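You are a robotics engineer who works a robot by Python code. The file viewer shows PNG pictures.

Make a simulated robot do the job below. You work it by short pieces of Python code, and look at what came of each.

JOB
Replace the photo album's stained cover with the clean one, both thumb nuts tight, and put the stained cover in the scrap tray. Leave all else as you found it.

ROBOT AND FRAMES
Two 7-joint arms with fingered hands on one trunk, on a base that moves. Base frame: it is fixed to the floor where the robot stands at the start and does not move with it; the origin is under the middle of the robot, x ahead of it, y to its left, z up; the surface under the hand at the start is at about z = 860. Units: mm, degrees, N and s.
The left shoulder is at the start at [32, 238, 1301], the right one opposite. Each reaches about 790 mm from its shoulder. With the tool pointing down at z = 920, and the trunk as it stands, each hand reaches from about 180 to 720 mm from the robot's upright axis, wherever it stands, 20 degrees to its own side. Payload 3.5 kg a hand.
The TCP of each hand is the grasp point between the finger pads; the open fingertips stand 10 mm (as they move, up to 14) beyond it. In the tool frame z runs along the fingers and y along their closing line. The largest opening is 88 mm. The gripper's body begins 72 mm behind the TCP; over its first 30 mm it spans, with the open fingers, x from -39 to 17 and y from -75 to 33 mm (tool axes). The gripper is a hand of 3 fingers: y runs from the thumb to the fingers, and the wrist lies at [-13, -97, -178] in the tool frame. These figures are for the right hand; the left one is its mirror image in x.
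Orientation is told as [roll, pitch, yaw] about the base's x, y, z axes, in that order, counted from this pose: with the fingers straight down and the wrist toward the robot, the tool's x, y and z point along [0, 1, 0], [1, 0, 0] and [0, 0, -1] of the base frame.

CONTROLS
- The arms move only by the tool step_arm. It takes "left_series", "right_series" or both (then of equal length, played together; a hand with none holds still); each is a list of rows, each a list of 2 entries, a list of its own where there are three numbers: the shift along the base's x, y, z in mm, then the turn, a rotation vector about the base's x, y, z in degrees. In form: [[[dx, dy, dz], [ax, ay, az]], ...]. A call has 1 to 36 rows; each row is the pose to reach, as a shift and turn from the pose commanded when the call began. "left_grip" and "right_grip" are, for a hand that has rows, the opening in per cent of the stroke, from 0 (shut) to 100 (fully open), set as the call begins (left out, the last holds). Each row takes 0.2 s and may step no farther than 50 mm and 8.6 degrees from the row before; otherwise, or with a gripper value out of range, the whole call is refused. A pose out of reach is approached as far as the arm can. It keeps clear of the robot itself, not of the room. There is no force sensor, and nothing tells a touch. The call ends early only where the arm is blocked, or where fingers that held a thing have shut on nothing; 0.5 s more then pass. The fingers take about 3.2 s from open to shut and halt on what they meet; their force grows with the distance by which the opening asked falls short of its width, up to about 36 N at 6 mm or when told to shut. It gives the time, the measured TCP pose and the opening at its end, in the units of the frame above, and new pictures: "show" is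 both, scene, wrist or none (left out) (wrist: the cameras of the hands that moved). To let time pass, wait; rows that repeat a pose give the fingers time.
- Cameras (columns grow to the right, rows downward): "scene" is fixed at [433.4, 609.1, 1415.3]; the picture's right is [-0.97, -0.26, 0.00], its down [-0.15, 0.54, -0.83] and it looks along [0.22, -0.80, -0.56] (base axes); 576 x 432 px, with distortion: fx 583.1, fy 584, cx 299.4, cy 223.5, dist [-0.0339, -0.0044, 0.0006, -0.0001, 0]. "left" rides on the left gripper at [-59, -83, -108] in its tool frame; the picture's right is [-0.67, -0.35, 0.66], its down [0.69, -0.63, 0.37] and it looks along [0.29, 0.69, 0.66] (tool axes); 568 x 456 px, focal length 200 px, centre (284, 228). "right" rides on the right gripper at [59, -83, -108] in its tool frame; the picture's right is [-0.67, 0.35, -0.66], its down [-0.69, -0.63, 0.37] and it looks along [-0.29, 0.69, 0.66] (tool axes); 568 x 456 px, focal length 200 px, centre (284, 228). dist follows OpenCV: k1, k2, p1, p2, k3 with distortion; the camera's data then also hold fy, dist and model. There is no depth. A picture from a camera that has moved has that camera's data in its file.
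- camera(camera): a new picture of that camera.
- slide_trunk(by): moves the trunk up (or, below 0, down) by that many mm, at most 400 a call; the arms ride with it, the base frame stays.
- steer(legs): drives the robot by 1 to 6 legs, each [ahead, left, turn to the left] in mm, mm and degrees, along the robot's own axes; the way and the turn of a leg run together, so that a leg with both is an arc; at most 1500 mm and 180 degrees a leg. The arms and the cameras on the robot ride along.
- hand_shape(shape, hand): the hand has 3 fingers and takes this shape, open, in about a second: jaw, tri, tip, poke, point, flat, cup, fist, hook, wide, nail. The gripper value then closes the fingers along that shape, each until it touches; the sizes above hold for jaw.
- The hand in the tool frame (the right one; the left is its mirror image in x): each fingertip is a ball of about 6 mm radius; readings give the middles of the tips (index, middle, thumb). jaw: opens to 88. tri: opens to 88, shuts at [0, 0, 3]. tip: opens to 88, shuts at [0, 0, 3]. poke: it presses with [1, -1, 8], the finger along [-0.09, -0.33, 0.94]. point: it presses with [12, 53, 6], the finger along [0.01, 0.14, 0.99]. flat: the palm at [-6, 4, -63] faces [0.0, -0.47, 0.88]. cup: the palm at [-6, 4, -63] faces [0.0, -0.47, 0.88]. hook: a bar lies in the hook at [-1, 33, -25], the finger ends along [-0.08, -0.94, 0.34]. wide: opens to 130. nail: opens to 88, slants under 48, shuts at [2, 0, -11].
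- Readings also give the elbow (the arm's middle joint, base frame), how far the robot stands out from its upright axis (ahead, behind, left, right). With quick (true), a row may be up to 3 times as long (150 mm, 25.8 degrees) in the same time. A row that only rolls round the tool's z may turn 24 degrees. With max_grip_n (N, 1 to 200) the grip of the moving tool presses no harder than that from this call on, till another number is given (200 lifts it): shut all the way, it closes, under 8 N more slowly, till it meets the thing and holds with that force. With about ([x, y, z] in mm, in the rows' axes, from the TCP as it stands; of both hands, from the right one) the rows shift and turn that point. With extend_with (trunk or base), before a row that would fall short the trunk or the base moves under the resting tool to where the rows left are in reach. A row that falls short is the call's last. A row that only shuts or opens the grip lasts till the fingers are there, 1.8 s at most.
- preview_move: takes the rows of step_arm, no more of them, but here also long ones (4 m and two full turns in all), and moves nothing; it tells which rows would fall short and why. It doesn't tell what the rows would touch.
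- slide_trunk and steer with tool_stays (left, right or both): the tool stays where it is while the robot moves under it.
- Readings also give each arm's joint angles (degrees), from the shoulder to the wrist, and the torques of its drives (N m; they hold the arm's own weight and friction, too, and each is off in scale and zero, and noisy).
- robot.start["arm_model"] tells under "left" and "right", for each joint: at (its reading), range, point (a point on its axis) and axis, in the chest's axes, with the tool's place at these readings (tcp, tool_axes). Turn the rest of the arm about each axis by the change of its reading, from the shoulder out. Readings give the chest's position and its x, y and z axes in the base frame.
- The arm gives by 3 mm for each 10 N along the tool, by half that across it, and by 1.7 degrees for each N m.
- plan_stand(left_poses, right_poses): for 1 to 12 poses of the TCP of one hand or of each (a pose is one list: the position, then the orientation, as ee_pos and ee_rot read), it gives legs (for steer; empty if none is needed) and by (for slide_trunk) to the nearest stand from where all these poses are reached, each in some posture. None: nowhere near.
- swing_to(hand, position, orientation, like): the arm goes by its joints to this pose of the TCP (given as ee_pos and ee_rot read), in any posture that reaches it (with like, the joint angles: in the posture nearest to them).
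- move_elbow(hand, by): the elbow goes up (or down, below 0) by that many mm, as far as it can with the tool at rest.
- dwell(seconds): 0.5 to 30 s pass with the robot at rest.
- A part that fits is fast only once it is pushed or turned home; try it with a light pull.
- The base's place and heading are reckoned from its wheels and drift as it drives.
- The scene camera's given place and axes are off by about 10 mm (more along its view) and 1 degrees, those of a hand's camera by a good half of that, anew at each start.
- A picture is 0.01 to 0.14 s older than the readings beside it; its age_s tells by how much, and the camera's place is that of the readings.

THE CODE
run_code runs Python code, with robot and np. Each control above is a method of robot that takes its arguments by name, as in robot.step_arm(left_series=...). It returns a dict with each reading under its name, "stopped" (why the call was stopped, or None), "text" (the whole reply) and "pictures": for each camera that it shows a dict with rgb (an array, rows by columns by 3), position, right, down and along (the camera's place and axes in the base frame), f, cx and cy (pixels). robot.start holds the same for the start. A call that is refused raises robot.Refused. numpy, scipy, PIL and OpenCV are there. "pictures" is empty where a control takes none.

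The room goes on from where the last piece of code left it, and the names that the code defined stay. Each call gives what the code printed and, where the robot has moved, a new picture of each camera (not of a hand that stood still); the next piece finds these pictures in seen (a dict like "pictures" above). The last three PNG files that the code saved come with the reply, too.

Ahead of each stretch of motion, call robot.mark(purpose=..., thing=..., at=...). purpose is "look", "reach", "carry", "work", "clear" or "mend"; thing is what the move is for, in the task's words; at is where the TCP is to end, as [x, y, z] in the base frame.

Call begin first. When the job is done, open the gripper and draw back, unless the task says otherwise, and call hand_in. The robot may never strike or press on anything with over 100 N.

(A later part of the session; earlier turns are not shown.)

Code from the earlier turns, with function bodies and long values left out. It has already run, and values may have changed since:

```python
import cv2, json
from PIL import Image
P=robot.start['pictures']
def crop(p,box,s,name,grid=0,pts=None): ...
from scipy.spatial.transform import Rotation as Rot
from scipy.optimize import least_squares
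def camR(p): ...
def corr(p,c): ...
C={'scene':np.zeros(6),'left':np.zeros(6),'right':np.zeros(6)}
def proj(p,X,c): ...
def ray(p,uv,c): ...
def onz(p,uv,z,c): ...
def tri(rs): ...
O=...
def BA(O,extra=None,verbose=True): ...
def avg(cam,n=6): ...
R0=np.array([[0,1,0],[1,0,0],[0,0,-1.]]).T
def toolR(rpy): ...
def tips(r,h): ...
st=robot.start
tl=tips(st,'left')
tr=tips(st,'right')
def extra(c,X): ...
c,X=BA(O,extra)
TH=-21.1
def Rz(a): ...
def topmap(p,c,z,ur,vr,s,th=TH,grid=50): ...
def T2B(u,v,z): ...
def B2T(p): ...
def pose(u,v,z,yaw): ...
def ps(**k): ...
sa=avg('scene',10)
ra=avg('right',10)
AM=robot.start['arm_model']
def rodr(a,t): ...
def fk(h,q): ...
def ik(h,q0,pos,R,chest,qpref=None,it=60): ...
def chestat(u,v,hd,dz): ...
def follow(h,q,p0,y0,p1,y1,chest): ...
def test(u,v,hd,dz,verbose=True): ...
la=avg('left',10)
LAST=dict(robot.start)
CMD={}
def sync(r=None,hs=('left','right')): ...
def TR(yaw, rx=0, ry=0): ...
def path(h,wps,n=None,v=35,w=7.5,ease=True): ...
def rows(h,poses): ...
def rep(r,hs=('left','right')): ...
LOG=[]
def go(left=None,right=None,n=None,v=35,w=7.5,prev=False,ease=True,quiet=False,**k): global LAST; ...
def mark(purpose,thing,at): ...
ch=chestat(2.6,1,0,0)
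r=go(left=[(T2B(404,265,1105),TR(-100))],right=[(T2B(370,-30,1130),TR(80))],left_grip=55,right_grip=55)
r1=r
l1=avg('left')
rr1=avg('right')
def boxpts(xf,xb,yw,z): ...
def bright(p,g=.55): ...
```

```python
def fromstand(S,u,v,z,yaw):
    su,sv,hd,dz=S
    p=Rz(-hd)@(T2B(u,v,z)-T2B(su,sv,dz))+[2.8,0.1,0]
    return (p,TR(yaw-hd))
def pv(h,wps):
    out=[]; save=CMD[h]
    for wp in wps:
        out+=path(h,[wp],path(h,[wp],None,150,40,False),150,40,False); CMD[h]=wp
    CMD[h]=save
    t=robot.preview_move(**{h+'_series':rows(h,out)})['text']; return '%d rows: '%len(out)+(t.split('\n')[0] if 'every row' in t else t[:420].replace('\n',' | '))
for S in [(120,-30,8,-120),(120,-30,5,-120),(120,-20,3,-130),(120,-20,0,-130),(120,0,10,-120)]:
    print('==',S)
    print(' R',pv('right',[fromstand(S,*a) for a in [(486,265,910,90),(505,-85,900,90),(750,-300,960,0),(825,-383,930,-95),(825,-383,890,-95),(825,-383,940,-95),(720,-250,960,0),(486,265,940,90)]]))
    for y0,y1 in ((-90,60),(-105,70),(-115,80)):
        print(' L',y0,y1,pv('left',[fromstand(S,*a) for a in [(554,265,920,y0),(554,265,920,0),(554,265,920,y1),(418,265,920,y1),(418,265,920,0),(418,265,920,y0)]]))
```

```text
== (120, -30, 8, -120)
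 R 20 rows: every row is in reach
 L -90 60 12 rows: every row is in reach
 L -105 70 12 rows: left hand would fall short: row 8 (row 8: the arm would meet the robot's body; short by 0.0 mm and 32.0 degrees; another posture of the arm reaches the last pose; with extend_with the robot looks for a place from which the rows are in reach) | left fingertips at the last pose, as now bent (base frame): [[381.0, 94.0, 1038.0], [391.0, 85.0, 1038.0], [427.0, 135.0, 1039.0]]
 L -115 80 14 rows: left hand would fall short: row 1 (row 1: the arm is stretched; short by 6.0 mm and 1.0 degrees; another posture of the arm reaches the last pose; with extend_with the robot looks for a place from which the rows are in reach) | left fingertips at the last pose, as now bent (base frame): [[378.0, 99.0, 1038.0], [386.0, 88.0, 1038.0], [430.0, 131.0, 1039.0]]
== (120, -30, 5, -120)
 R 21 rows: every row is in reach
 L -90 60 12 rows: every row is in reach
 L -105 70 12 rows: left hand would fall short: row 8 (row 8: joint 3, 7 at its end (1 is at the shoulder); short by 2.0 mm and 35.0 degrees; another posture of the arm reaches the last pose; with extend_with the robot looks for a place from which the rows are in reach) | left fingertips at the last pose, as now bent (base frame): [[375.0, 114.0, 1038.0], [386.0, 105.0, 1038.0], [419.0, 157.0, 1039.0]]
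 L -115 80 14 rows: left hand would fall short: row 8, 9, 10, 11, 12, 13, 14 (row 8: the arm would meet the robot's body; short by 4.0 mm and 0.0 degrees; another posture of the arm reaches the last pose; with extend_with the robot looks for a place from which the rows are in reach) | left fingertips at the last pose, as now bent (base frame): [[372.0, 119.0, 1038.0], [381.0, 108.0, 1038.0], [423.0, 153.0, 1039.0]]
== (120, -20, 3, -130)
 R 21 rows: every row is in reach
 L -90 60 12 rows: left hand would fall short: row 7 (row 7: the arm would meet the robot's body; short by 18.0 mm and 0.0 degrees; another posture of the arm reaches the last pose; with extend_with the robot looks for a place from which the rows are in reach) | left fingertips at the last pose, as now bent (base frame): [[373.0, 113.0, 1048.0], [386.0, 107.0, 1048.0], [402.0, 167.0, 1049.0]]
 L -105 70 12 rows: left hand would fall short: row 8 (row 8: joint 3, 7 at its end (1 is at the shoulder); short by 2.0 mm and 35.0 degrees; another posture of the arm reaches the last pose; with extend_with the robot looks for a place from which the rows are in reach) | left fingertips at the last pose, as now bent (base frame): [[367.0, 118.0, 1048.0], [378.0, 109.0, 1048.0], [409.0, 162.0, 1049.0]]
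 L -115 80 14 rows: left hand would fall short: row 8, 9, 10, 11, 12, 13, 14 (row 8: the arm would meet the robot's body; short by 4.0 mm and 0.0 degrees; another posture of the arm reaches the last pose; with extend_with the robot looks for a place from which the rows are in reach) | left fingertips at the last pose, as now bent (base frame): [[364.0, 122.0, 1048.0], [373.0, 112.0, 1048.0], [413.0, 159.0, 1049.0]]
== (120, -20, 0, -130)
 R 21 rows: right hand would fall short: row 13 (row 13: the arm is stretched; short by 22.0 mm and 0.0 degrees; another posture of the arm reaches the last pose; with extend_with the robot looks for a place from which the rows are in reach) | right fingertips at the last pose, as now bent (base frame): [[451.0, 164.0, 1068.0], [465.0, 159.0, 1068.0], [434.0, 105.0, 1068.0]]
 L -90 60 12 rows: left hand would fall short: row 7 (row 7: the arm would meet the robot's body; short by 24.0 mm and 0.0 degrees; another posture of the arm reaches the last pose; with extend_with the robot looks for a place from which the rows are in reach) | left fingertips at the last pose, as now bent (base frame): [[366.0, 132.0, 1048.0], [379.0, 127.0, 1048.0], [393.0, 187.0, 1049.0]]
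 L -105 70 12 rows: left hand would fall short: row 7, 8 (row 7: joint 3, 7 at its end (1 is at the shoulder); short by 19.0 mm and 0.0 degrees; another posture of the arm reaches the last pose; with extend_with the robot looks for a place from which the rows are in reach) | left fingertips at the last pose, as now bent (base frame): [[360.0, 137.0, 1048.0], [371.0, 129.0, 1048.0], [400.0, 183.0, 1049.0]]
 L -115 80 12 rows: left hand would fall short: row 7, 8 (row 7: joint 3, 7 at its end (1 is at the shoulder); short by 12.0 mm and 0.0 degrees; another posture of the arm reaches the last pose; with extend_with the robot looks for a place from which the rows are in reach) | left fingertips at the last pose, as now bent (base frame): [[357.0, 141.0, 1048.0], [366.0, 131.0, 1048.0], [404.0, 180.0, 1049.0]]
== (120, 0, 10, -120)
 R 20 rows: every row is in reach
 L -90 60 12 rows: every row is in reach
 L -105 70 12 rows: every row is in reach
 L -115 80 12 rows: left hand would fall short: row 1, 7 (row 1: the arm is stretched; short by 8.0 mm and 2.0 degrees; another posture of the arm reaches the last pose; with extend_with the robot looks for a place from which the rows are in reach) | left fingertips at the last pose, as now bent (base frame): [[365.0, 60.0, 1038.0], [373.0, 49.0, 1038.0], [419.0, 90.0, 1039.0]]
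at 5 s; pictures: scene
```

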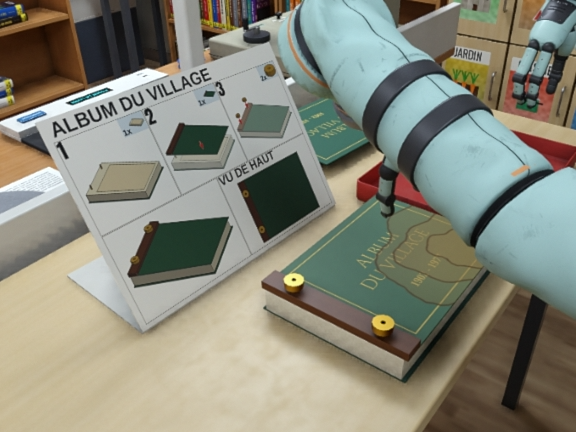

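```python
mark('reach','far thumb nut',T2B(466,318,986))
r=robot.move_elbow(hand='right',by=80); rep(r,['right'])
d=Rz(-5)@(T2B(118,-10,0)-[2.8,0.1,0])
r=robot.steer(legs=[[float(d[0]),float(d[1]),10.0]]); sync(r); LAST=r; print(r['text']); rep(r)
s2=avg('scene'); l2=avg('left'); rr2=avg('right'); r2=r
if not r['stopped']:
    r=robot.slide_trunk(by=-120); sync(r); LAST=r; print(r['text']); rep(r)
    s3=avg('scene'); l3=avg('left'); rr3=avg('right'); r3=r
```

```text
t 5.8 stopped None
  right T [ 368.5  -31.4 1129.9] rot [ 0.   0.3 80.2] d [-1.5 -1.4 -0.1] gap 47.7 tips [[4.8, 30.2, 2.3], [-9.5, 30.0, 3.2], [-0.6, -30.3, 2.9]] 
     q [31.5, 55.0, -15.5, 138.0, 108.6, -103.4, 40.3] tq [9.18, 5.52, 4.0, 1.21, 0.09, 0.26, -0.02] elb [ 333. -373. 1164.]
time_s: 7.6
left_ee_pos: [550.7, 129.3, 1105.4]
left_ee_rot: [-0.3, 0.0, -111.1]
left_finger_gap: 47.4
left_shape: jaw
left_fingertips: [[-5.2, 29.5, 2.5], [9.1, 29.3, 2.7], [-0.2, -31.4, 1.7]]
left_joint angles: [62.5, 34.1, -37.6, 76.1, 141.5, -122.7, -28.9]
left_joint torques: [13.84, 3.98, 6.06, 3.13, 0.22, 0.4, -0.13]
left_elbow: [344.2, 336.6, 1207.9]
right_ee_pos: [461.3, -154.9, 1130.8]
right_ee_rot: [0.1, -0.1, 69.0]
right_finger_gap: 47.7
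right_shape: jaw
right_fingertips: [[4.8, 30.2, 2.3], [-9.5, 30.0, 3.2], [-0.6, -30.3, 2.9]]
right_joint angles: [31.1, 54.8, -14.9, 138.2, 108.5, -103.2, 40.1]
right_joint torques: [8.92, 5.76, 4.01, 1.51, 0.01, 0.28, 0.01]
right_elbow: [354.3, -481.6, 1163.8]
trunk travel left (down, up): [-369.0, 86.0]
robot x, y, heading: [97.8, -52.4, 10.3]
stands out: [585.0, 261.0, 416.0, 542.0]
chest position: [85.4, -54.8, 1294.8]
chest axes: [[0.9846, 0.1731, -0.0257], [-0.1731, 0.9849, 0.0014], [0.0255, 0.0031, 0.9997]]
t 7.6 stopped None
  left T [ 467.2  318.9 1105.4] rot [ -0.3   0.  -90. ] d [0. 0. 0.] gap 47.4 tips [[-5.2, 29.5, 2.5], [9.1, 29.3, 2.7], [-0.2, -31.4, 1.7]] 
     q [62.5, 34.1, -37.6, 76.1, 141.5, -122.7, -28.9] tq [13.84, 3.98, 6.06, 3.13, 0.22, 0.4, -0.13] elb [ 200.  438. 1208.]
  right T [ 486.1   21.6 1130.8] rot [ 0.1 -0.1 90.1] d [0. 0. 0.] gap 47.7 tips [[4.8, 30.2, 2.3], [-9.5, 30.0, 3.2], [-0.6, -30.3, 2.9]] 
     q [31.1, 54.8, -14.9, 138.2, 108.5, -103.2, 40.1] tq [8.92, 5.76, 4.01, 1.51, 0.01, 0.28, 0.01] elb [ 504. -322. 1164.]
time_s: 9.7
left_ee_pos: [547.9, 129.3, 987.9]
left_ee_rot: [-0.3, 0.1, -111.1]
left_finger_gap: 47.4
left_shape: jaw
left_fingertips: [[-5.2, 29.5, 2.5], [9.1, 29.3, 2.7], [-0.2, -31.4, 1.7]]
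left_joint angles: [70.2, 44.6, -47.9, 86.0, 144.1, -108.6, -32.9]
left_joint torques: [13.25, 3.67, 6.35, 2.44, 0.23, 0.34, -0.17]
left_elbow: [359.1, 372.6, 1114.5]
right_ee_pos: [458.2, -152.8, 1012.0]
right_ee_rot: [-0.1, -0.3, 68.9]
right_finger_gap: 47.7
right_shape: jaw
right_fingertips: [[4.8, 30.2, 2.3], [-9.5, 30.0, 3.2], [-0.6, -30.3, 2.9]]
right_joint angles: [36.2, 66.9, -16.9, 144.3, 106.7, -90.7, 40.8]
right_joint torques: [8.0, 5.68, 3.85, 0.71, -0.05, 0.15, 0.0]
right_elbow: [373.2, -509.2, 1085.0]
trunk travel left (down, up): [-249.0, 206.0]
robot x, y, heading: [97.5, -52.3, 10.3]
stands out: [584.0, 261.0, 448.0, 567.0]
chest position: [110.9, -51.4, 1173.3]
chest axes: [[0.9784, 0.172, -0.1149], [-0.173, 0.9849, 0.0006], [0.1133, 0.0193, 0.9934]]
t 9.7 stopped None
  left T [464.6 317.9 987.9] rot [ -0.3   0.1 -90. ] d [0. 0. 0.] gap 47.4 tips [[-5.2, 29.5, 2.5], [9.1, 29.3, 2.7], [-0.2, -31.4, 1.7]] 
     q [70.2, 44.6, -47.9, 86.0, 144.1, -108.6, -32.9] tq [13.25, 3.67, 6.35, 2.44, 0.23, 0.34, -0.17] elb [ 201.  477. 1114.]
  right T [ 482.5   22.4 1012. ] rot [-0.1 -0.3 90. ] d [0. 0. 0.] gap 47.7 tips [[4.8, 30.2, 2.3], [-9.5, 30.0, 3.2], [-0.6, -30.3, 2.9]] 
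     q [36.2, 66.9, -16.9, 144.3, 106.7, -90.7, 40.8] tq [8.0, 5.68, 3.85, 0.71, -0.05, 0.15, 0.0] elb [ 531. -341. 1085.]
at 10 s; pictures: scene, right, left
```

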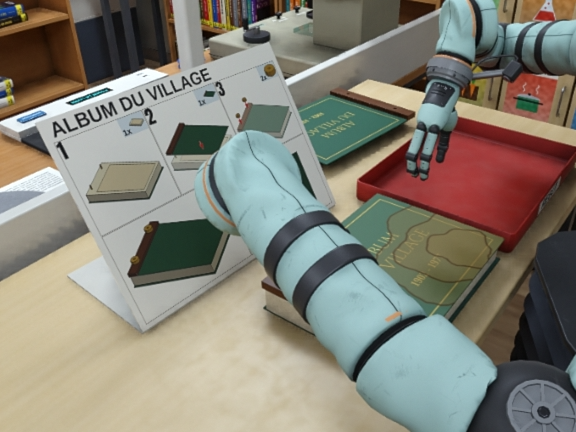

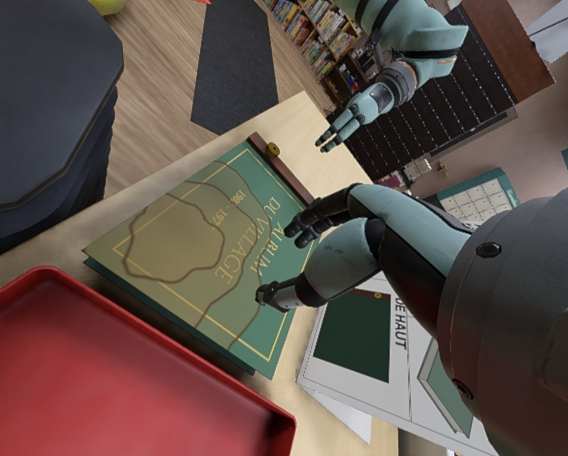

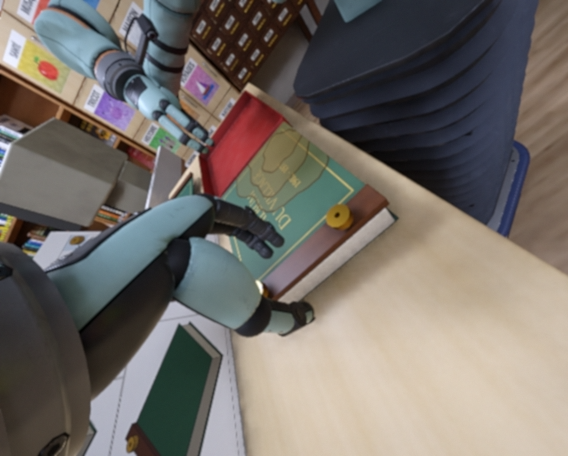

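```python
from scipy.ndimage import map_coordinates, gaussian_filter1d
def ridge(p,c,A,B,n=14,half=6,t0=.06,t1=.94):
    im=p['rgb'].astype(float); out=[]
    for t in np.linspace(t0,t1,n):
        Xw=A+(B-A)*t; q=proj(p,Xw,c); tg=proj(p,Xw+(B-A)*.01,c)-q; tg/=np.linalg.norm(tg); nr=np.array([-tg[1],tg[0]])
        if not(8<q[0]<im.shape[1]-8 and 8<q[1]<im.shape[0]-8): continue
        s=np.arange(-half-3,half+3.01,.1)
        pr=np.array([np.mean([map_coordinates(im[...,k],[q[1]+s*nr[1]+a*tg[1],q[0]+s*nr[0]+a*tg[0]],order=1) for a in np.arange(-2.5,2.6,.5)],0) for k in range(3)])
        g=pr[0]+.5*pr[1]; d2=-gaussian_filter1d(g,8,order=2); best=None
        for i in range(30,len(s)-30):
            if d2[i]>=d2[i-1] and d2[i]>d2[i+1]:
                a,b=pr[:,i-22],pr[:,i+22]
                ok=all(x[1]>x[0]-8 and x[1]>x[2]-3 and 55<x[1]<165 for x in (a,b)) and g[i]-max(g[i-22],g[i+22])>18 and np.abs(a-b).max()<25
                if ok and (best is None or d2[i]>d2[best]): best=i
        if best is not None: out.append(q+s[best]*nr)
    return np.array(out).reshape(-1,2)
def darkspot(p,q,rs=5,r=3):
    g=p['rgb'].astype(float); g=g[...,0]+g[...,1]; x,y=int(round(q[0])),int(round(q[1]))
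    k=cv2.getStructuringElement(cv2.MORPH_ELLIPSE,(2*r+3,2*r+3)); bh=cv2.morphologyEx(g,cv2.MORPH_BLACKHAT,k)
    w=cv2.GaussianBlur(bh,(0,0),1)[y-rs:y+rs+1,x-rs:x+rs+1]; j,i=np.unravel_index(w.argmax(),w.shape); x+=i-rs;y+=j-rs
    w=bh[y-r:y+r+1,x-r:x+r+1]; w=np.clip(w-.35*w.max(),0,None); yy,xx=np.mgrid[-r:r+1,-r:r+1]
    return np.array([x+(w*xx).sum()/w.sum(),y+(w*yy).sum()/w.sum()])
def sheet(items,name,half=22,s=6,cols=5):
    tl_=[]
    for lab,p,q,pts in items:
        x,y=int(round(q[0])),int(round(q[1])); box=(x-half,y-half,x+half,y+half)
        im=np.array(Image.fromarray(p['rgb']).crop(box).resize((2*half*s,)*2,Image.BICUBIC))
        for a in np.reshape(pts,(-1,2)): cv2.drawMarker(im,(int((a[0]-box[0]+.5)*s),int((a[1]-box[1]+.5)*s)),(255,0,255),cv2.MARKER_CROSS,7,1)
        cv2.putText(im,lab,(3,14),0,.5,(255,255,255),2); cv2.putText(im,lab,(3,14),0,.5,(0,0,0),1); tl_.append(im)
    while len(tl_)%cols: tl_.append(0*tl_[0])
    Image.fromarray(np.vstack([np.hstack(tl_[i:i+cols]) for i in range(0,len(tl_),cols)])).save(name)
VW={'s':('scene',sa,0),'l0':('left',la,1),'r0':('right',ra,1),'l1':('left',l1,1),'r1':('right',rr1,1),'l2':('left',l2,0),'r2':('right',rr2,0),'l3':('left',l3,0),'r3':('right',rr3,0)}
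print(s3['position'],s3['along'])
G=[X[k] for k in ('gNL','gFL','gFR','gNR')]
LO={}; NO={}; items=[]
for v,(cam,p,pre) in VW.items():
    LO[v]=[ridge(p,C[cam],G[i],G[(i+1)%4]) for i in range(4)]
    print(v,[len(a) for a in LO[v]])
    for k in ('nutF','nutN'):
        q=proj(p,X[k],C[cam]); d=darkspot(p,q,4); NO[v,k]=d; items.append((v+k,p,q,[d])); print('   ',k,d-q)
sheet(items,'a.png',18,6,6)
items=[]
for lab,p,cam,r_,h in (('l3',l3,'left',r3,'left'),('r3',rr3,'right',r3,'right')):
    q=proj(p,tips(r_,h),C[cam]); print(q); items+=[(lab,p,q[:2].mean(0),q),(lab,p,q[2],q)]
for lab,p,cam,r_,h in (('s3',s3,'scene',r3,'right'),('r3 sees left',rr3,'right',r3,'left')):
    q=proj(p,tips(r_,h),C[cam]); print(q); items+=[(lab,p,q.mean(0),q)]
sheet(items,'b.png',24,9,3)
```

```text
[ 433.4  609.1 1415.3] [ 0.2 -0.8 -0.6]
s [10, 13, 6, 9]
    nutF [ 0. -0.]
    nutN [0.1 0.2]
l0 [14, 13, 0, 6]
    nutF [-0.2  0.1]
    nutN [-0.3  0.1]
r0 [12, 14, 10, 8]
    nutF [0.1 0.3]
    nutN [0.1 0.4]
l1 [14, 4, 3, 8]
    nutF [-0.8 -1.8]
    nutN [-1.2 -1.2]
r1 [9, 7, 10, 9]
    nutF [3.5 4.3]
    nutN [-0.4 -0.1]
l2 [11, 8, 5, 8]
    nutF [-0.6 -3.1]
    nutN [-0.2 -3.2]
r2 [14, 12, 10, 9]
    nutF [-0.9 -1.4]
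    nutN [-1.  -1.9]
l3 [10, 3, 3, 8]
    nutF [6.9 2.2]
    nutN [ 0.3 -1.7]
r3 [10, 7, 9, 9]
    nutF [-4.2 -5.3]
    nutN [-1.7 -0.7]
[[279.  238.6]
 [267.8 250.2]
 [306.2 310.7]]
[[289.3 229.2]
 [299.3 240.6]
 [264.  292. ]]
[[426.3 175.6]
 [417.2 173.2]
 [441.4 158.8]]
[[318.  141.1]
 [323.  147.7]
 [327.3 132.5]]
at 10 s; pictures: a.png, b.png
```

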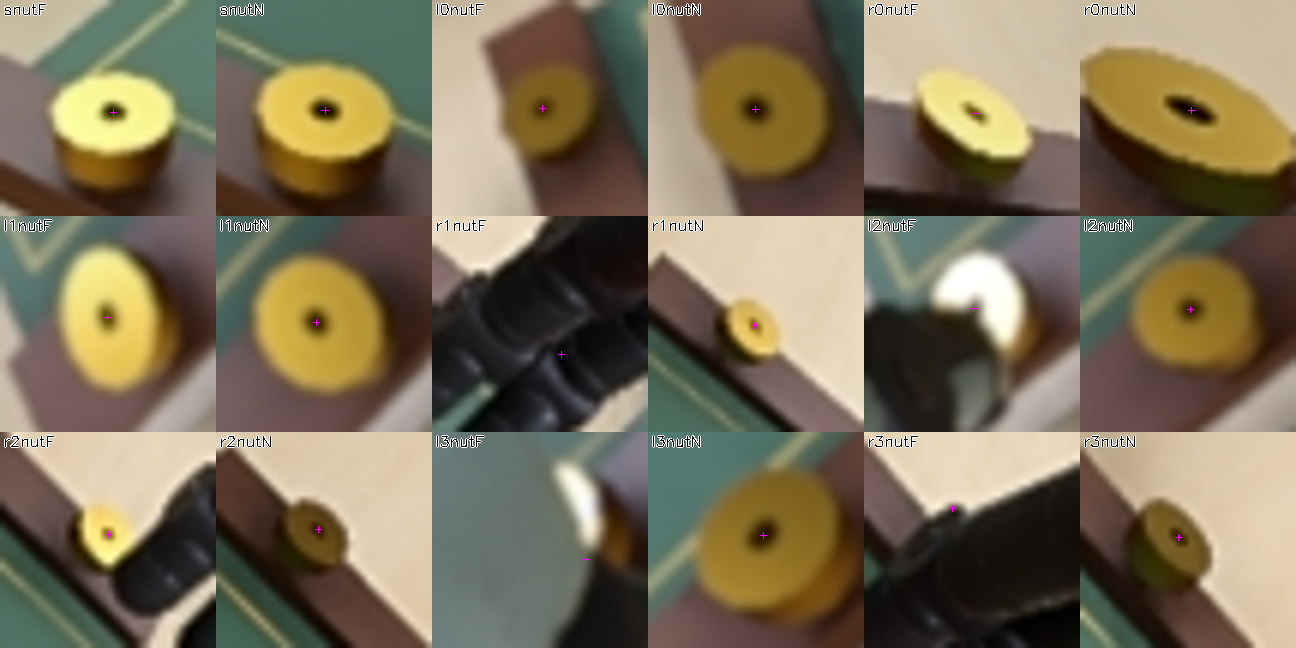

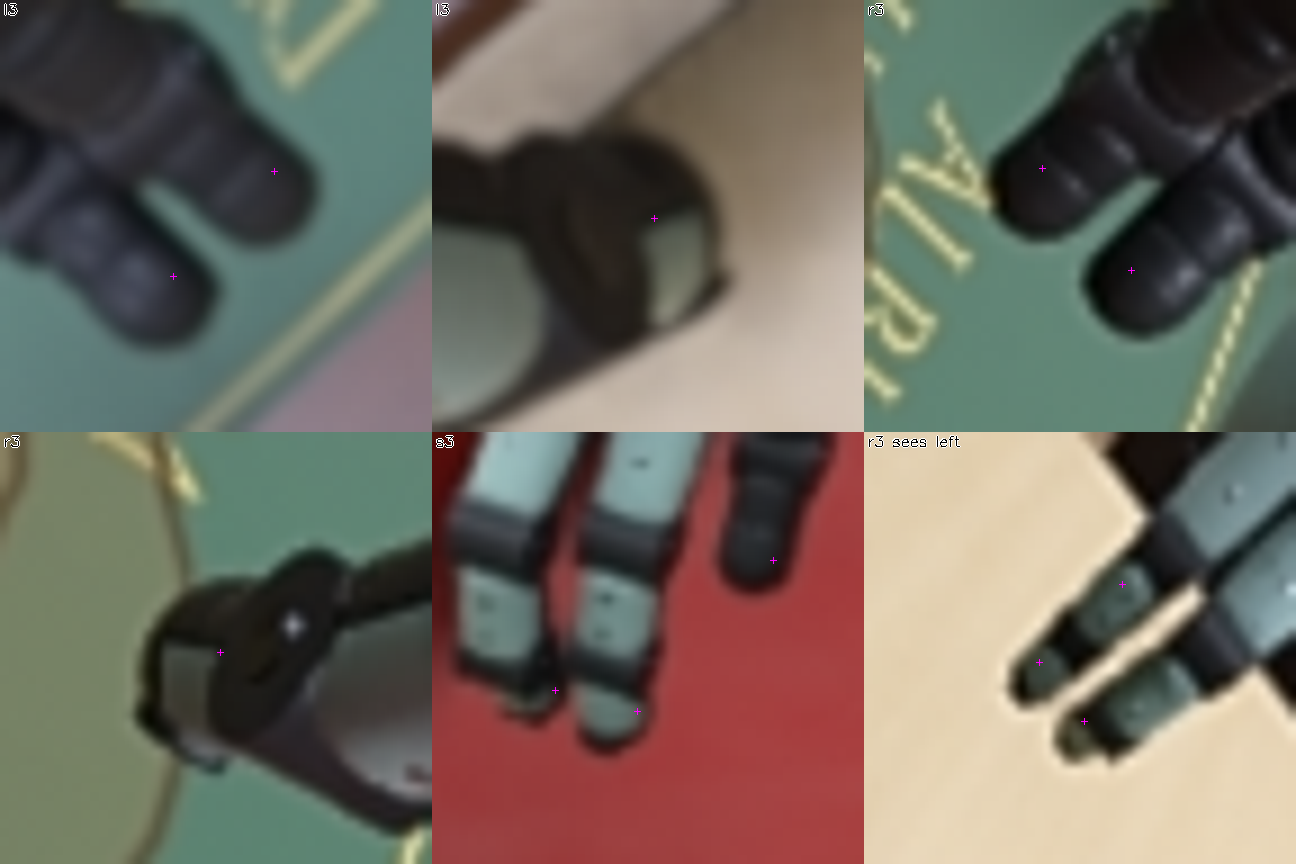

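```python
for k in [('r1','nutF'),('l2','nutF'),('l3','nutF'),('r3','nutF')]: NO.pop(k,None)
# fingertip sightings: (view, points, pixels, sigma px, own hand?)
TO=[('l0',tl,[(269.5,225.5),(260,236),(317,343.5)],[.9,.9,1.8],1),('r0',tr,[(297.5,217.3),(307,227.5),(252.7,321.5)],[.9,.9,1.8],1),
    ('l3',tips(r3,'left'),[(277.5,240.6),(266.3,251.9),(304,311.5)],[.8,.8,1.8],1),('r3',tips(r3,'right'),[(289.7,231.2),(300.2,242.1),(264.2,293.9)],[.8,.8,1.8],1),
    ('s',tips(r3,'right'),[(423.4,175.9),(414.2,173.4),(439.2,158.7)],[.7]*3,0),('r3',tips(r3,'left')[:2],[(317.6,143.1),(322.7,149.4)],[.6]*2,0),
    ('s',tl[1:],[(348.8,217.5),(451,225.7)],[.9,.9],2)]
cams=['scene','left','right']
def album(a):
    o=np.r_[a[0],a[1],a[3]]; R=Rz(a[2])
    return [o+R@np.r_[sx*a[4]/2,sy*a[5]/2,0] for sx,sy in ((-1,1),(1,1),(1,-1),(-1,-1))]
def BA2(x0=None):
    vs=list(VW); oth=['sL','sR','sn1','sn2','hN','hF','kNR','kFR','kNL','bFL','bFR','bNL','bNR']
    def un(x):
        c={n:x[6*i:6*i+6] for i,n in enumerate(cams)}; od=x[18:21]; a=x[21:27]; N={'nutF':x[27:30],'nutN':x[30:33]}
        Y=dict(zip(oth,x[35:35+3*len(oth)].reshape(-1,3))); nz=dict(zip(vs,x[35+3*len(oth):].reshape(-1,6))); return c,od,a,N,Y,nz,x[33:35]
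    def f(x,show=False):
        c,od,a,N,Y,nz,pp=un(x); G=album(a); Ro=Rz(od[2]); to=np.r_[od[:2],0]
        r=[c['scene']/np.r_[6,6,10,.6,.6,.6],c['left']/np.r_[3.5,3.5,6,.4,.4,.4],c['right']/np.r_[3.5,3.5,6,.4,.4,.4],od/np.r_[4,4,.5],[(N['nutF'][2]-N['nutN'][2])/.3],(pp+.25)/.3]
        def pr(v,Xw):
            cam,p,pre=VW[v]; Xw=np.array(Xw)
            if pre: Xw=(Xw-to)@Ro
            return proj(p,Xw,c[cam]+nz[v])+pp
        for v in vs:
            r.append(nz[v]/(np.r_[.4,.4,.4,.1,.1,.1]*(.01 if v=='s' else 1)))
            q=pr(v,G); e=[]
            for i in range(4):
                t=q[(i+1)%4]-q[i]; t/=np.linalg.norm(t); e.append((LO[v][i]-q[i])@np.r_[-t[1],t[0]])
            e=np.concatenate(e); r.append(np.arcsinh(e/.3))
            if show: print(v,'line med %.2f'%np.median(np.abs(e)),[(k,(pr(v,N[k])-NO[v,k]).round(2).tolist()) for k in N if (v,k) in NO],nz[v].round(2).tolist())
        for (v,k),uv in NO.items(): r.append((pr(v,N[k])-uv)/.2)
        for k in oth:
            for v,uv in O[k].items(): r.append((pr('s' if v=='s0' else v,Y[k])-uv)/.6)
        for v,T,uv,s,own in TO:
            q=proj(VW[v][1],T,c[VW[v][0]])+pp if own==1 else pr(v,T@Ro.T+to if own==2 else T)
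            r.append(((q-uv)/np.array(s)[:,None]).ravel())
            if show: print('tips',v,(q-uv).round(1).tolist())
        return np.concatenate(r)
    g=np.mean([X[k] for k in ('gNL','gFL','gFR','gNR')],0)
    x0=np.r_[np.concatenate([C[n] for n in cams]),0,0,0,g[0],g[1],TH,g[2],197.3,246.7,X['nutF'],X['nutN'],0,0,np.ravel([X[k] for k in oth]),np.zeros(6*len(vs))]
    s=least_squares(f,x0); f(s.x,True); sd=np.sqrt(np.diag(np.linalg.inv(s.jac.T@s.jac)))
    c,od,a,N,Y,nz,pp=un(s.x); cs,ods,as_,Ns,_,_,_=un(sd)
    for n in cams: print(n,c[n].round(2).tolist(),cs[n].round(2).tolist())
    print('odo',od,ods,'pp',pp,'album',a.round(2).tolist(),as_.round(2).tolist())
    for k in N: print(k,B2T(N[k]),Ns[k])
    for k in Y: print(k,B2T(Y[k]),end='; ')
    return c,od,a,N,Y,pp
c,od,ALB,N,Y,pp=BA2()
```

```text
s line med 0.04 [('nutF', [0.02, 0.03]), ('nutN', [0.06, 0.08])] [-0.0, 0.0, -0.0, -0.0, 0.0, -0.0]
l0 line med 0.03 [('nutF', [0.03, -0.05]), ('nutN', [-0.03, -0.02])] [-0.18, 0.02, 0.02, -0.02, 0.06, -0.03]
r0 line med 0.05 [('nutF', [0.02, -0.03]), ('nutN', [-0.04, -0.06])] [0.37, 0.16, -0.43, 0.04, -0.04, -0.01]
l1 line med 0.04 [('nutF', [0.06, -0.01]), ('nutN', [-0.02, 0.02])] [-0.03, 0.07, 0.11, 0.03, 0.01, 0.02]
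r1 line med 0.05 [('nutN', [-0.02, 0.03])] [0.13, -0.07, 0.33, -0.04, -0.04, 0.05]
l2 line med 0.06 [('nutN', [-0.04, 0.07])] [0.19, 0.36, 0.11, 0.11, -0.07, 0.01]
r2 line med 0.05 [('nutF', [0.05, 0.03]), ('nutN', [-0.03, 0.16])] [-0.27, 0.23, 0.43, 0.12, 0.09, -0.01]
l3 line med 0.06 [('nutN', [-0.02, -0.09])] [0.06, -0.47, -0.32, -0.1, -0.02, 0.01]
r3 line med 0.03 [('nutN', [0.06, 0.03])] [-0.02, -0.26, -0.43, -0.11, -0.03, -0.04]
tips l0 [[-0.6, 1.3], [-1.0, 1.1], [-2.3, -0.4]]
tips r0 [[-0.6, 1.3], [0.2, 1.0], [1.9, 0.8]]
tips l3 [[0.7, -1.0], [0.9, -0.7], [0.8, -0.4]]
tips r3 [[-0.2, -1.1], [-0.8, -0.7], [0.1, -0.9]]
tips s [[0.5, -0.1], [0.6, 0.0], [-0.1, 0.5]]
tips r3 [[0.2, -1.0], [0.0, -0.7]]
tips s [[0.1, 0.4], [-0.9, -0.3]]
scene [-1.17, 2.91, -8.42, -0.24, 1.05, -0.07] [1.5, 1.04, 1.55, 0.08, 0.11, 0.09]
left [0.99, -5.61, 0.13, 0.2, -0.35, 0.09] [0.39, 0.44, 0.58, 0.11, 0.1, 0.1]
right [-0.56, 1.54, -8.82, 0.15, 0.65, -0.25] [0.44, 0.47, 0.64, 0.11, 0.1, 0.09]
odo [-3.  -0.3  0.1] [0.4 0.8 0.1] pp [-0.4 -0.7] album [489.79, -69.52, -21.28, 902.47, 197.02, 246.36] [0.36, 0.39, 0.1, 0.44, 0.39, 0.4]
nutF [550.2 264.  926.5] [0.4 0.5 0.5]
nutN [414.6 264.3 926.4] [0.4 0.4 0.4]
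sL [691.5 412.9 865.3]; sR [665.4  -5.1 863.3]; sn1 [721.3 163.6 949. ]; sn2 [690.4 165.4 895.2]; hN [ 756.  -377.9  896.9]; hF [ 888.3 -389.5  898.4]; kNR [ 726.1 -344.9  888.5]; kFR [ 928.7 -368.7  884.9]; kNL [ 754.2 -101.7  885.1]; bFL [594.3 278.4 911.5]; bFR [593.6 249.2 912. ]; bNL [370.4 278.7 911.5]; bNR [369.5 249.6 910.3];
at 10 s; pictures: none, as the robot has not moved
```

```python
C.update(c); PP=pp.copy()
_proj,_ray=proj,ray
def proj(p,X,c): return _proj(p,X,c)+PP
def ray(p,uv,c): return _ray(p,np.array(uv)-PP,c)
def circ(cn,r,n=16,R=np.eye(3)):
    t=np.linspace(0,2*np.pi,n,endpoint=False); return np.array(cn)+np.c_[r*np.cos(t),r*np.sin(t),0*t]@R.T
NOFF=np.array([1.3,0.2,0])
def nutpose(xy,z,yaw,off=None):
    R=TR(yaw); return (np.r_[xy[0],xy[1],z]-R@(NOFF if off is None else off),R)
for k in N:
    for y0,y1 in ((-105,70),(-110,70),(-120,75)):
        print(k,y0,y1,pv('left',[nutpose(N[k],923,y) for y in (y0,0,y1)])[:200])
wp=nutpose(N['nutF'],942,-108)
mark('reach','far thumb nut',wp[0])
r=go(left=[nutpose(N['nutF'],958,-106),wp])
l4=avg('left'); r4=r
q=proj(l4,N['nutF'],C['left']); print(q,darkspot(l4,q,3,4)-q)
q2=proj(l4,N['nutN'],C['left']); print(q2,darkspot(l4,q2,3,3)-q2)
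def nutpts(cn,r=13.5,h=15): return np.r_[circ(cn,r),circ(cn-[0,0,h],r),[cn]]
sheet([('l4',l4,q,proj(l4,nutpts(N['nutF']),C['left'])),('l4N',l4,q2,proj(l4,nutpts(N['nutN']),C['left'])),('s',sa,NO['s','nutN'],proj(sa,nutpts(N['nutN']),C['scene'])),('l3',l3,NO['l3','nutN'],proj(l3,nutpts(N['nutN']),C['left']))],'a.png',32,9,2)
```

```text
nutF -105 70 6 rows: every row is in reach
nutF -110 70 6 rows: every row is in reach
nutF -120 75 7 rows: every row is in reach
nutN -105 70 6 rows: left hand would fall short: row 6 (row 6: joint 7 at its end (1 is at the shoulder); short by 1.0 mm and 16.0 degrees; the last pose is in reach with the trunk moved by -50.0 mm; with extend_w
nutN -110 70 6 rows: left hand would fall short: row 6 (row 6: joint 7 at its end (1 is at the shoulder); short by 0.0 mm and 16.0 degrees; the last pose is in reach with the trunk moved by -50.0 mm; with extend_w
nutN -120 75 7 rows: left hand would fall short: row 7 (row 7: joint 7 at its end (1 is at the shoulder); short by 1.0 mm and 22.0 degrees; another posture of the arm reaches the last pose; with extend_with the ro
t 11.1 stopped None
  left T [549.2 265.4 940.3] rot [  -0.2   -0.4 -107.9] d [ 0.1  0.8 -1.7] gap 47.6 tips [[-5.2, 29.5, 2.5], [9.1, 29.3, 2.7], [-0.2, -31.4, 1.7]] 
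     q [80.3, 18.7, -52.4, 48.1, 144.7, -121.7, -52.9] tq [15.43, 3.35, 4.86, 3.18, 0.24, 0.33, -0.11] elb [ 302.  373. 1115.]
[295.9 274.7] [-0.7  4.1]
[394.6 122.8] [0.8 3.1]
at 11 s; pictures: scene, left, a.png
```

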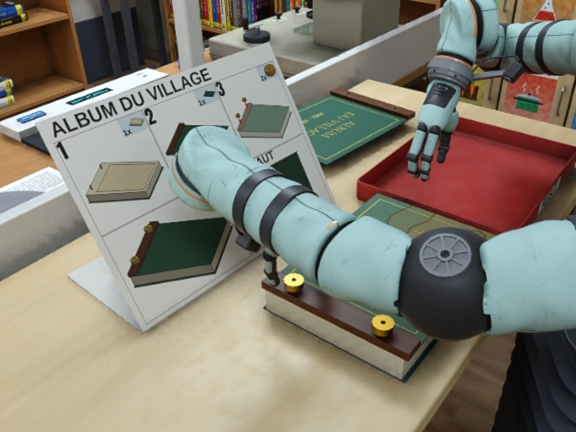

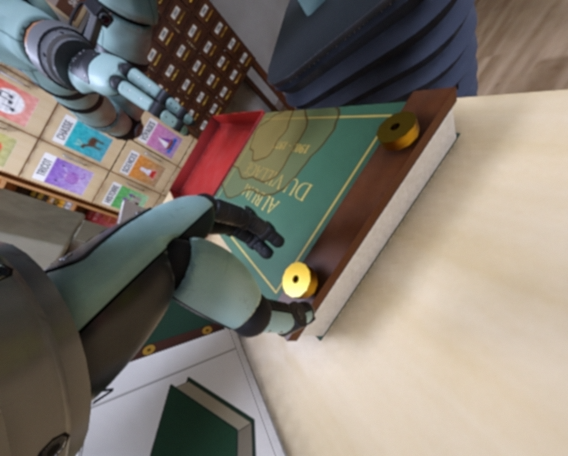

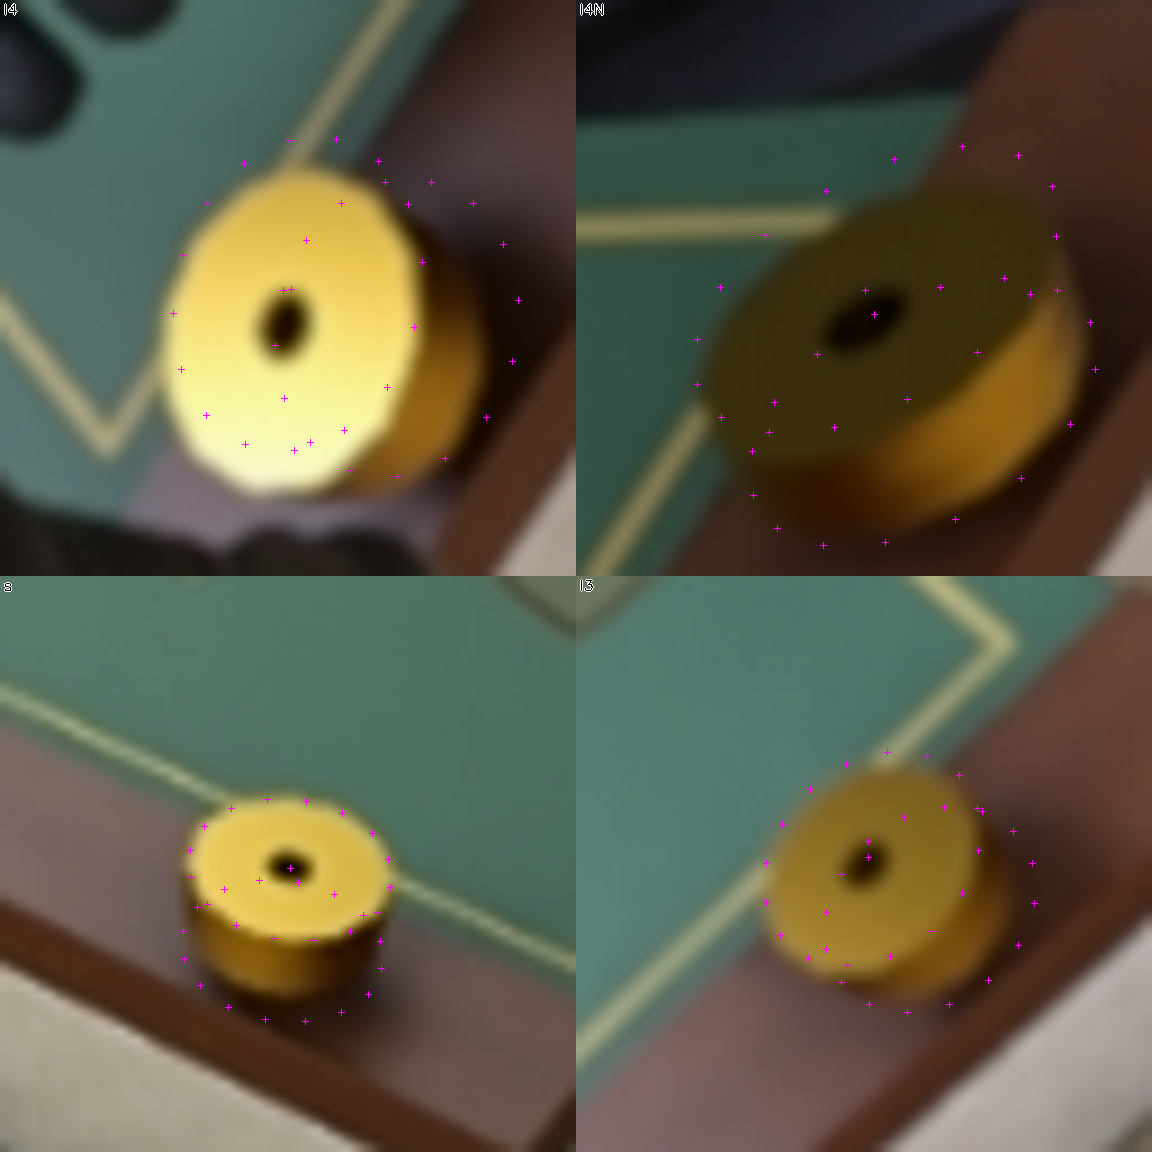

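```python
def locate(p,cam,nuts=(),a=None,show=True,extra=()):
    """shift/turn of the hand (true minus read) from the album's gold frame and known points"""
    G=album(ALB if a is None else a); c0=C[cam]
    L=[ridge(p,c0,G[i],G[(i+1)%4],24) for i in range(4)]
    pts=[(Xn,darkspot(p,proj(p,Xn,c0),5,4)) for Xn in nuts]+list(extra)
    tcp=np.array(LAST[cam+'_ee_pos'])
    def W(x,Xw): return (np.array(Xw)-tcp-x[:3])@Rot.from_rotvec(np.radians(x[3:])).as_matrix()+tcp
    def f(x):
        q=proj(p,W(x,G),c0); r=[x/np.r_[2,2,2,.3,.3,.3]]
        for i in range(4):
            t=q[(i+1)%4]-q[i]; t/=np.linalg.norm(t); r.append(np.arcsinh((L[i]-q[i])@np.r_[-t[1],t[0]]/.3))
        for Xn,uv in pts: r.append((proj(p,W(x,Xn),c0)-uv)/.2)
        return np.concatenate(r)
    s=least_squares(f,np.zeros(6)); sd=np.sqrt(np.diag(np.linalg.inv(s.jac.T@s.jac)))
    if show: print('locate',cam,[len(l) for l in L],'true-read',B2T(s.x[:3]),B2T(s.x[3:]).round(2).tolist(),'sd',sd[:3],'med',np.median(np.abs(s.fun)).round(2),'true TCP',B2T(tcp+s.x[:3]))
    return s.x
x=locate(l4,'left',[N['nutF'],N['nutN']])
rr4=avg('right'); s4=avg('scene')
xr=locate(rr4,'right',[N['nutN']])
print(r4['text'])
for p,r_ in ((la,st),(l1,r1),(l2,r2),(l3,r3),(l4,r4)):
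    Rt=toolR(r_['left_ee_rot']); print(Rt.T@(p['position']-r_['left_ee_pos']),(camR(p)@Rt).round(4).tolist())
T=tips(r4,'left')
sheet([('s',s4,proj(s4,T[2],C['scene']),proj(s4,T,C['scene'])),('s corr',s4,proj(s4,T[2],C['scene']),proj(s4,T+x[:3],C['scene']))],'a.png',24,10,2)
```

```text
locate left [18, 11, 2, 15] true-read [-2.6 -1.7 -0.3] [-0.06, 0.19, -0.05] sd [0.1 0.1 0.2] med 0.14 true TCP [546.6 263.7 940. ]
locate right [19, 8, 15, 16] true-read [ 0.   0.3 -3. ] [0.21, -0.28, -1.22] sd [0.8 0.5 0.8] med 1.54 true TCP [ 483.4   22.6 1008.5]
time_s: 11.1
left_ee_pos: [607.9, 49.9, 940.3]
left_ee_rot: [-0.2, -0.4, -129.0]
left_finger_gap: 47.6
left_shape: jaw
left_fingertips: [[-5.2, 29.5, 2.5], [9.1, 29.3, 2.7], [-0.2, -31.4, 1.7]]
left_joint angles: [80.3, 18.7, -52.4, 48.1, 144.7, -121.7, -52.9]
left_joint torques: [15.43, 3.35, 4.86, 3.18, 0.24, 0.33, -0.11]
left_elbow: [416.3, 239.7, 1115.0]
right_ee_pos: [459.0, -153.3, 1011.5]
right_ee_rot: [-0.1, -0.2, 68.9]
right_finger_gap: 47.7
right_shape: jaw
right_fingertips: [[4.8, 30.2, 2.3], [-9.5, 30.0, 3.2], [-0.6, -30.3, 2.9]]
right_joint angles: [36.3, 66.8, -17.2, 144.3, 106.6, -90.8, 40.8]
right_joint torques: [7.96, 5.98, 4.13, 0.52, 0.02, 0.28, -0.04]
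right_elbow: [376.9, -511.0, 1085.2]
left joints allow a turn about the tool's z of: [30.0, -180.0]
trunk travel left (down, up): [-249.0, 206.0]
robot x, y, heading: [97.4, -52.3, 10.3]
stands out: [652.0, 261.0, 310.0, 567.0]
chest position: [110.9, -51.4, 1173.2]
chest axes: [[0.9784, 0.172, -0.115], [-0.1731, 0.9849, 0.0006], [0.1134, 0.0194, 0.9934]]
[ -59.5  -82.9 -107.4] [[-0.6703, -0.349, 0.6549], [0.685, -0.6304, 0.3651], [0.2854, 0.6934, 0.6616]]
[ -57.9  -83.8 -108.6] [[-0.6682, -0.3484, 0.6573], [0.6868, -0.6283, 0.3652], [0.2858, 0.6956, 0.6592]]
[ -58.4  -80.8 -108.3] [[-0.668, -0.3508, 0.6563], [0.6878, -0.6277, 0.3645], [0.2842, 0.6949, 0.6605]]
[ -57.7  -82.7 -107.1] [[-0.6695, -0.3492, 0.6556], [0.6854, -0.6305, 0.3642], [0.2862, 0.6932, 0.6615]]
[ -57.2  -83.1 -108.8] [[-0.6689, -0.3512, 0.6551], [0.6863, -0.6303, 0.3629], [0.2855, 0.6924, 0.6627]]
at 11 s; pictures: a.png
```

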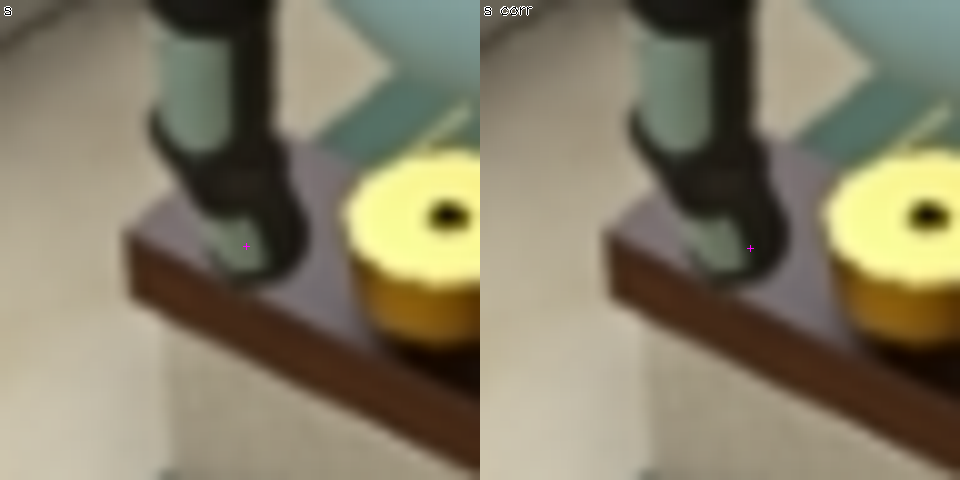

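```python
print(rr3['position'],rr4['position'],np.abs(rr3['rgb'][200:400,60:250].astype(float)-rr4['rgb'][200:400,60:250]).mean())
def orth(M): U,_,V_=np.linalg.svd(M); return U@V_
CT={'left':(np.array([-59.4,-83,-107.6]),orth(camR(P['left'])@toolR(st['left_ee_rot'])))}
Mx=np.diag([-1,1,1.]); CT['right']=(Mx@CT['left'][0],Mx@CT['left'][1]@Mx)
print(CT['right'][1].round(3).tolist())
def at(p,h,pos,R):
    q=dict(p); q['position']=np.array(pos)+R@CT[h][0]; A=CT[h][1]@R.T; q['right'],q['down'],q['along']=A; q['tcp']=np.array(pos,float); q['R']=R; return q
def fused(p,h,r):
    R1=toolR(r[h+'_ee_rot']); R2=orth(camR(p)).T@CT[h][1]
    return at(p,h,(np.array(r[h+'_ee_pos'])+p['position']-R2@CT[h][0])/2,orth(R1+R2))
def intool(p,h): return at(p,h,np.zeros(3),np.eye(3))
VW={'s':('scene',sa,0)}
for v,h,p,r_,pre in [('l0','left',la,st,1),('r0','right',ra,st,1),('l1','left',l1,r1,1),('r1','right',rr1,r1,1),('l2','left',l2,r2,0),('r2','right',rr2,r2,0),('l3','left',l3,r3,0),('r3','right',rr3,r3,0),('l4','left',l4,r4,0)]:
    VW[v]=(h,fused(p,h,r_),pre)
G=album(ALB); LO['l4']=[ridge(l4,C['left'],G[i],G[(i+1)%4],20) for i in range(4)]
for k in N: NO['l4',k]=darkspot(l4,proj(l4,N[k],C['left']),5,4)
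for v,h in (('lt','left'),('rt','right')): VW[v]=(h,intool(P[h],h),0); LO[v]=[np.zeros((0,2))]*4
def symt(r_,h): 
    t=(np.array(r_['left_fingertips'])+np.array(r_['right_fingertips'])@Mx)/2; return t if h=='left' else t@Mx
TO[0]=('lt',symt(st,'left'))+TO[0][2:]; TO[1]=('rt',symt(st,'right'))+TO[1][2:]; TO[2]=('lt',symt(r3,'left'))+TO[2][2:]; TO[3]=('rt',symt(r3,'right'))+TO[3][2:]
import inspect
def BA3():
    vs=[v for v in VW if v not in('lt','rt')]; oth=['sL','sR','sn1','sn2','hN','hF','kNR','kFR','kNL','bFL','bFR','bNL','bNR']
    def un(x):
        c={n:x[6*i:6*i+6] for i,n in enumerate(cams)}; od=x[18:21]; a=x[21:27]; N={'nutF':x[27:30],'nutN':x[30:33]}
        Y=dict(zip(oth,x[35:35+3*len(oth)].reshape(-1,3))); nz=dict(zip(vs,x[35+3*len(oth):].reshape(-1,6))); return c,od,a,N,Y,nz,x[33:35]
    def f(x,show=False):
        c,od,a,N,Y,nz,pp=un(x); G=album(a); Ro=Rz(od[2]); to=np.r_[od[:2],0]
        r=[c['scene']/np.r_[6,6,10,.6,.6,.6],c['left']/np.r_[3.5,3.5,6,.4,.4,.4],c['right']/np.r_[3.5,3.5,6,.4,.4,.4],od/np.r_[4,4,.5],[(N['nutF'][2]-N['nutN'][2])/.3],(pp+.5)/.1]
        def pr(v,Xw):
            cam,p,pre=VW[v]; Xw=np.array(Xw)
            if pre: Xw=(Xw-to)@Ro
            return _proj(p,Xw,c[cam]+nz[v])+pp
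        for v in vs:
            r.append(nz[v]/(np.r_[.8,.8,.8,.13,.13,.13]*(.01 if v=='s' else 1)))
            q=pr(v,G); e=[]
            for i in range(4):
                t=q[(i+1)%4]-q[i]; t/=np.linalg.norm(t); e.append((LO[v][i]-q[i])@np.r_[-t[1],t[0]])
            e=np.concatenate(e); r.append(np.arcsinh(e/.15))
            if show: print(v,'line med %.2f'%np.median(np.abs(e)),[(k,(pr(v,N[k])-NO[v,k]).round(2).tolist()) for k in N if (v,k) in NO],nz[v].round(2).tolist())
        for (v,k),uv in NO.items(): r.append((pr(v,N[k])-uv)/.12)
        for k in oth:
            for v,uv in O[k].items(): r.append((pr('s' if v=='s0' else v,Y[k])-uv)/.6)
        for v,T,uv,s,own in TO:
            q=_proj(VW[v][1],T,c[VW[v][0]])+pp if own==1 else pr(v,T@Ro.T+to if own==2 else T)
            r.append(((q-uv)/np.array(s)[:,None]/(1 if own==1 else 2)).ravel())
            if show: print('tips',v,(q-uv).round(1).tolist())
        return np.concatenate(r)
    x0=np.r_[np.concatenate([C[n] for n in cams]),od,ALB,N['nutF'],N['nutN'],PP,np.ravel([Y[k] for k in oth]),np.zeros(6*len(vs))]
    s=least_squares(f,x0); f(s.x,True); sd=np.sqrt(np.diag(np.linalg.inv(s.jac.T@s.jac)))
    c,od_,a,N_,Y_,nz,pp=un(s.x); cs,ods,as_,Ns,_,_,_=un(sd)
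    for n in cams: print(n,c[n].round(2).tolist(),cs[n].round(2).tolist())
    print('odo',od_,ods,'pp',pp,'album',a.round(2).tolist(),as_.round(2).tolist())
    for k in N_: print(k,B2T(N_[k]),Ns[k])
    for k in Y_: print(k,B2T(Y_[k]),end='; ')
    print(); return c,od_,a,N_,Y_,pp
c,od,ALB,N,Y,PP=BA3(); C.update(c)
def locate(p,h,nuts=(),r=None,show=True,extra=(),init=None):
    """true pose of the hand from the album's gold frame and known points"""
    G=album(ALB); c0=C[h]; q0=fused(p,h,r or LAST); x=np.zeros(6)
    def cam(x): return at(p,h,q0['tcp']+x[:3],Rot.from_rotvec(np.radians(x[3:])).as_matrix()@q0['R'])
    for half in (6,2):
        q=cam(x); L=[ridge(q,c0,G[i],G[(i+1)%4],24,half) for i in range(4)]
        pts=[(Xn,darkspot(p,proj(q,Xn,c0),half-1,4)) for Xn in nuts]+list(extra)
        def f(x):
            cm=cam(x); q=proj(cm,np.array(G),c0); r=[x/np.r_[1,1,1,.15,.15,.15]]
            for i in range(4):
                t=q[(i+1)%4]-q[i]; t/=np.linalg.norm(t); r.append(np.arcsinh((L[i]-q[i])@np.r_[-t[1],t[0]]/.15))
            for Xn,uv in pts: r.append(np.arcsinh((proj(cm,Xn,c0)-uv)/.15))
            return np.concatenate(r)
        s=least_squares(f,x); x=s.x
    sd=np.sqrt(np.diag(np.linalg.inv(s.jac.T@s.jac))); q=cam(x)
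    if show: print('locate',h,[len(l) for l in L],'true-read',B2T(x[:3]),'sd',sd[:3],'med',np.median(np.abs(s.fun)).round(2),'TCP',B2T(q['tcp']),'true-cmd',B2T(q['tcp']-CMD[h][0]),B2T(np.degrees(Rot.from_matrix(q['R']@CMD[h][1].T).as_rotvec())).round(2).tolist())
    return q
q=locate(l4,'left',list(N.values())); q_=locate(rr4,'right')
print('nut in tool',q['R'].T@(N['nutF']-q['tcp']))
```

```text
[ 374.4 -210.8 1119.9] [ 374.7 -210.3 1119.4] 8.694122807017544
[[-0.67, 0.349, -0.655], [-0.685, -0.63, 0.365], [-0.285, 0.693, 0.662]]
s line med 0.03 [('nutF', [-0.0, 0.03]), ('nutN', [0.04, 0.09])] [-0.0, 0.0, -0.0, -0.0, 0.0, -0.0]
l0 line med 0.03 [('nutF', [0.02, -0.06]), ('nutN', [-0.02, -0.02])] [0.18, -0.21, -0.12, -0.01, 0.01, -0.02]
r0 line med 0.03 [('nutF', [0.0, -0.01]), ('nutN', [-0.06, 0.0])] [0.25, -0.15, -0.64, 0.0, 0.03, 0.05]
l1 line med 0.02 [('nutF', [0.04, 0.02]), ('nutN', [0.05, 0.05])] [-0.09, 0.18, -0.43, 0.02, 0.06, -0.03]
r1 line med 0.03 [('nutN', [0.01, -0.02])] [0.06, 0.22, 0.04, 0.05, -0.04, 0.03]
l2 line med 0.03 [('nutN', [-0.01, 0.06])] [0.05, 0.71, 0.37, 0.03, -0.01, 0.01]
r2 line med 0.03 [('nutF', [0.11, 0.05]), ('nutN', [-0.04, 0.1])] [-0.36, 0.03, 0.7, 0.03, 0.07, -0.09]
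l3 line med 0.02 [('nutN', [-0.01, 0.0])] [-0.03, 0.06, -0.79, 0.06, -0.03, -0.03]
r3 line med 0.02 [('nutN', [0.03, -0.01])] [0.08, -0.15, -0.49, -0.08, -0.01, -0.03]
l4 line med 0.03 [('nutF', [0.02, -0.04]), ('nutN', [-0.1, -0.03])] [0.04, -1.22, 0.67, -0.11, -0.07, 0.08]
tips lt [[0.8, 0.4], [-0.1, 0.2], [-0.8, -1.1]]
tips rt [[-0.9, 0.4], [-0.4, 0.2], [1.0, -0.7]]
tips lt [[-0.4, -0.1], [0.2, 0.2], [-0.5, 0.1]]
tips rt [[0.3, -0.2], [0.0, 0.0], [1.2, 0.4]]
tips s [[0.9, -0.2], [1.1, -0.1], [0.3, 0.4]]
tips r3 [[0.1, -1.4], [0.0, -1.1]]
tips s [[0.2, 0.0], [-1.0, -0.7]]
scene [-1.76, 3.41, -9.87, -0.24, 1.08, -0.06] [1.55, 0.83, 1.66, 0.05, 0.11, 0.09]
left [0.52, -5.09, 0.32, 0.19, -0.32, 0.07] [0.37, 0.43, 0.68, 0.1, 0.08, 0.1]
right [0.19, 2.54, -8.96, 0.21, 0.69, -0.24] [0.43, 0.47, 0.81, 0.11, 0.09, 0.11]
odo [-2.5 -0.3  0.1] [0.6 0.9 0.1] pp [-0.5 -0.5] album [490.36, -69.66, -21.27, 901.73, 197.47, 246.94] [0.48, 0.51, 0.12, 0.55, 0.42, 0.49]
nutF [551.1 264.4 925.7] [0.5 0.6 0.5]
nutN [415.  264.8 925.7] [0.5 0.5 0.5]
sL [692.8 413.7 864.2]; sR [666.5  -5.4 862.3]; sn1 [722.6 163.8 948.2]; sn2 [691.6 165.6 894.3]; hN [ 757.6 -379.1  896.1]; hF [ 890.2 -390.5  897.5]; kNR [ 727.6 -346.   887.7]; kFR [ 930.6 -369.7  884.1]; kNL [ 755.7 -102.1  884.3]; bFL [595.2 278.8 910.7]; bFR [594.6 249.6 911.2]; bNL [370.7 279.2 910.8]; bNR [369.7 250.  909.6]; 
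locate left [18, 11, 3, 14] true-read [-1.4 -0.9 -0. ] sd [0.1 0.1 0.1] med 0.08 TCP [548.9 264.2 940.8] true-cmd [-0.1 -0.3 -1.2] [-0.27, 0.38, 0.03]
locate right [19, 8, 14, 15] true-read [-1.7 -0.9  0.1] sd [0.2 0.1 0.2] med 0.04 TCP [ 482.3   21.2 1011.8] true-cmd [-0.2 -1.1 -0.2] [-0.17, 0.07, 0.07]
nut in tool [ 2.1 -0.9 15.1]
at 11 s; pictures: none, as the robot has not moved
```

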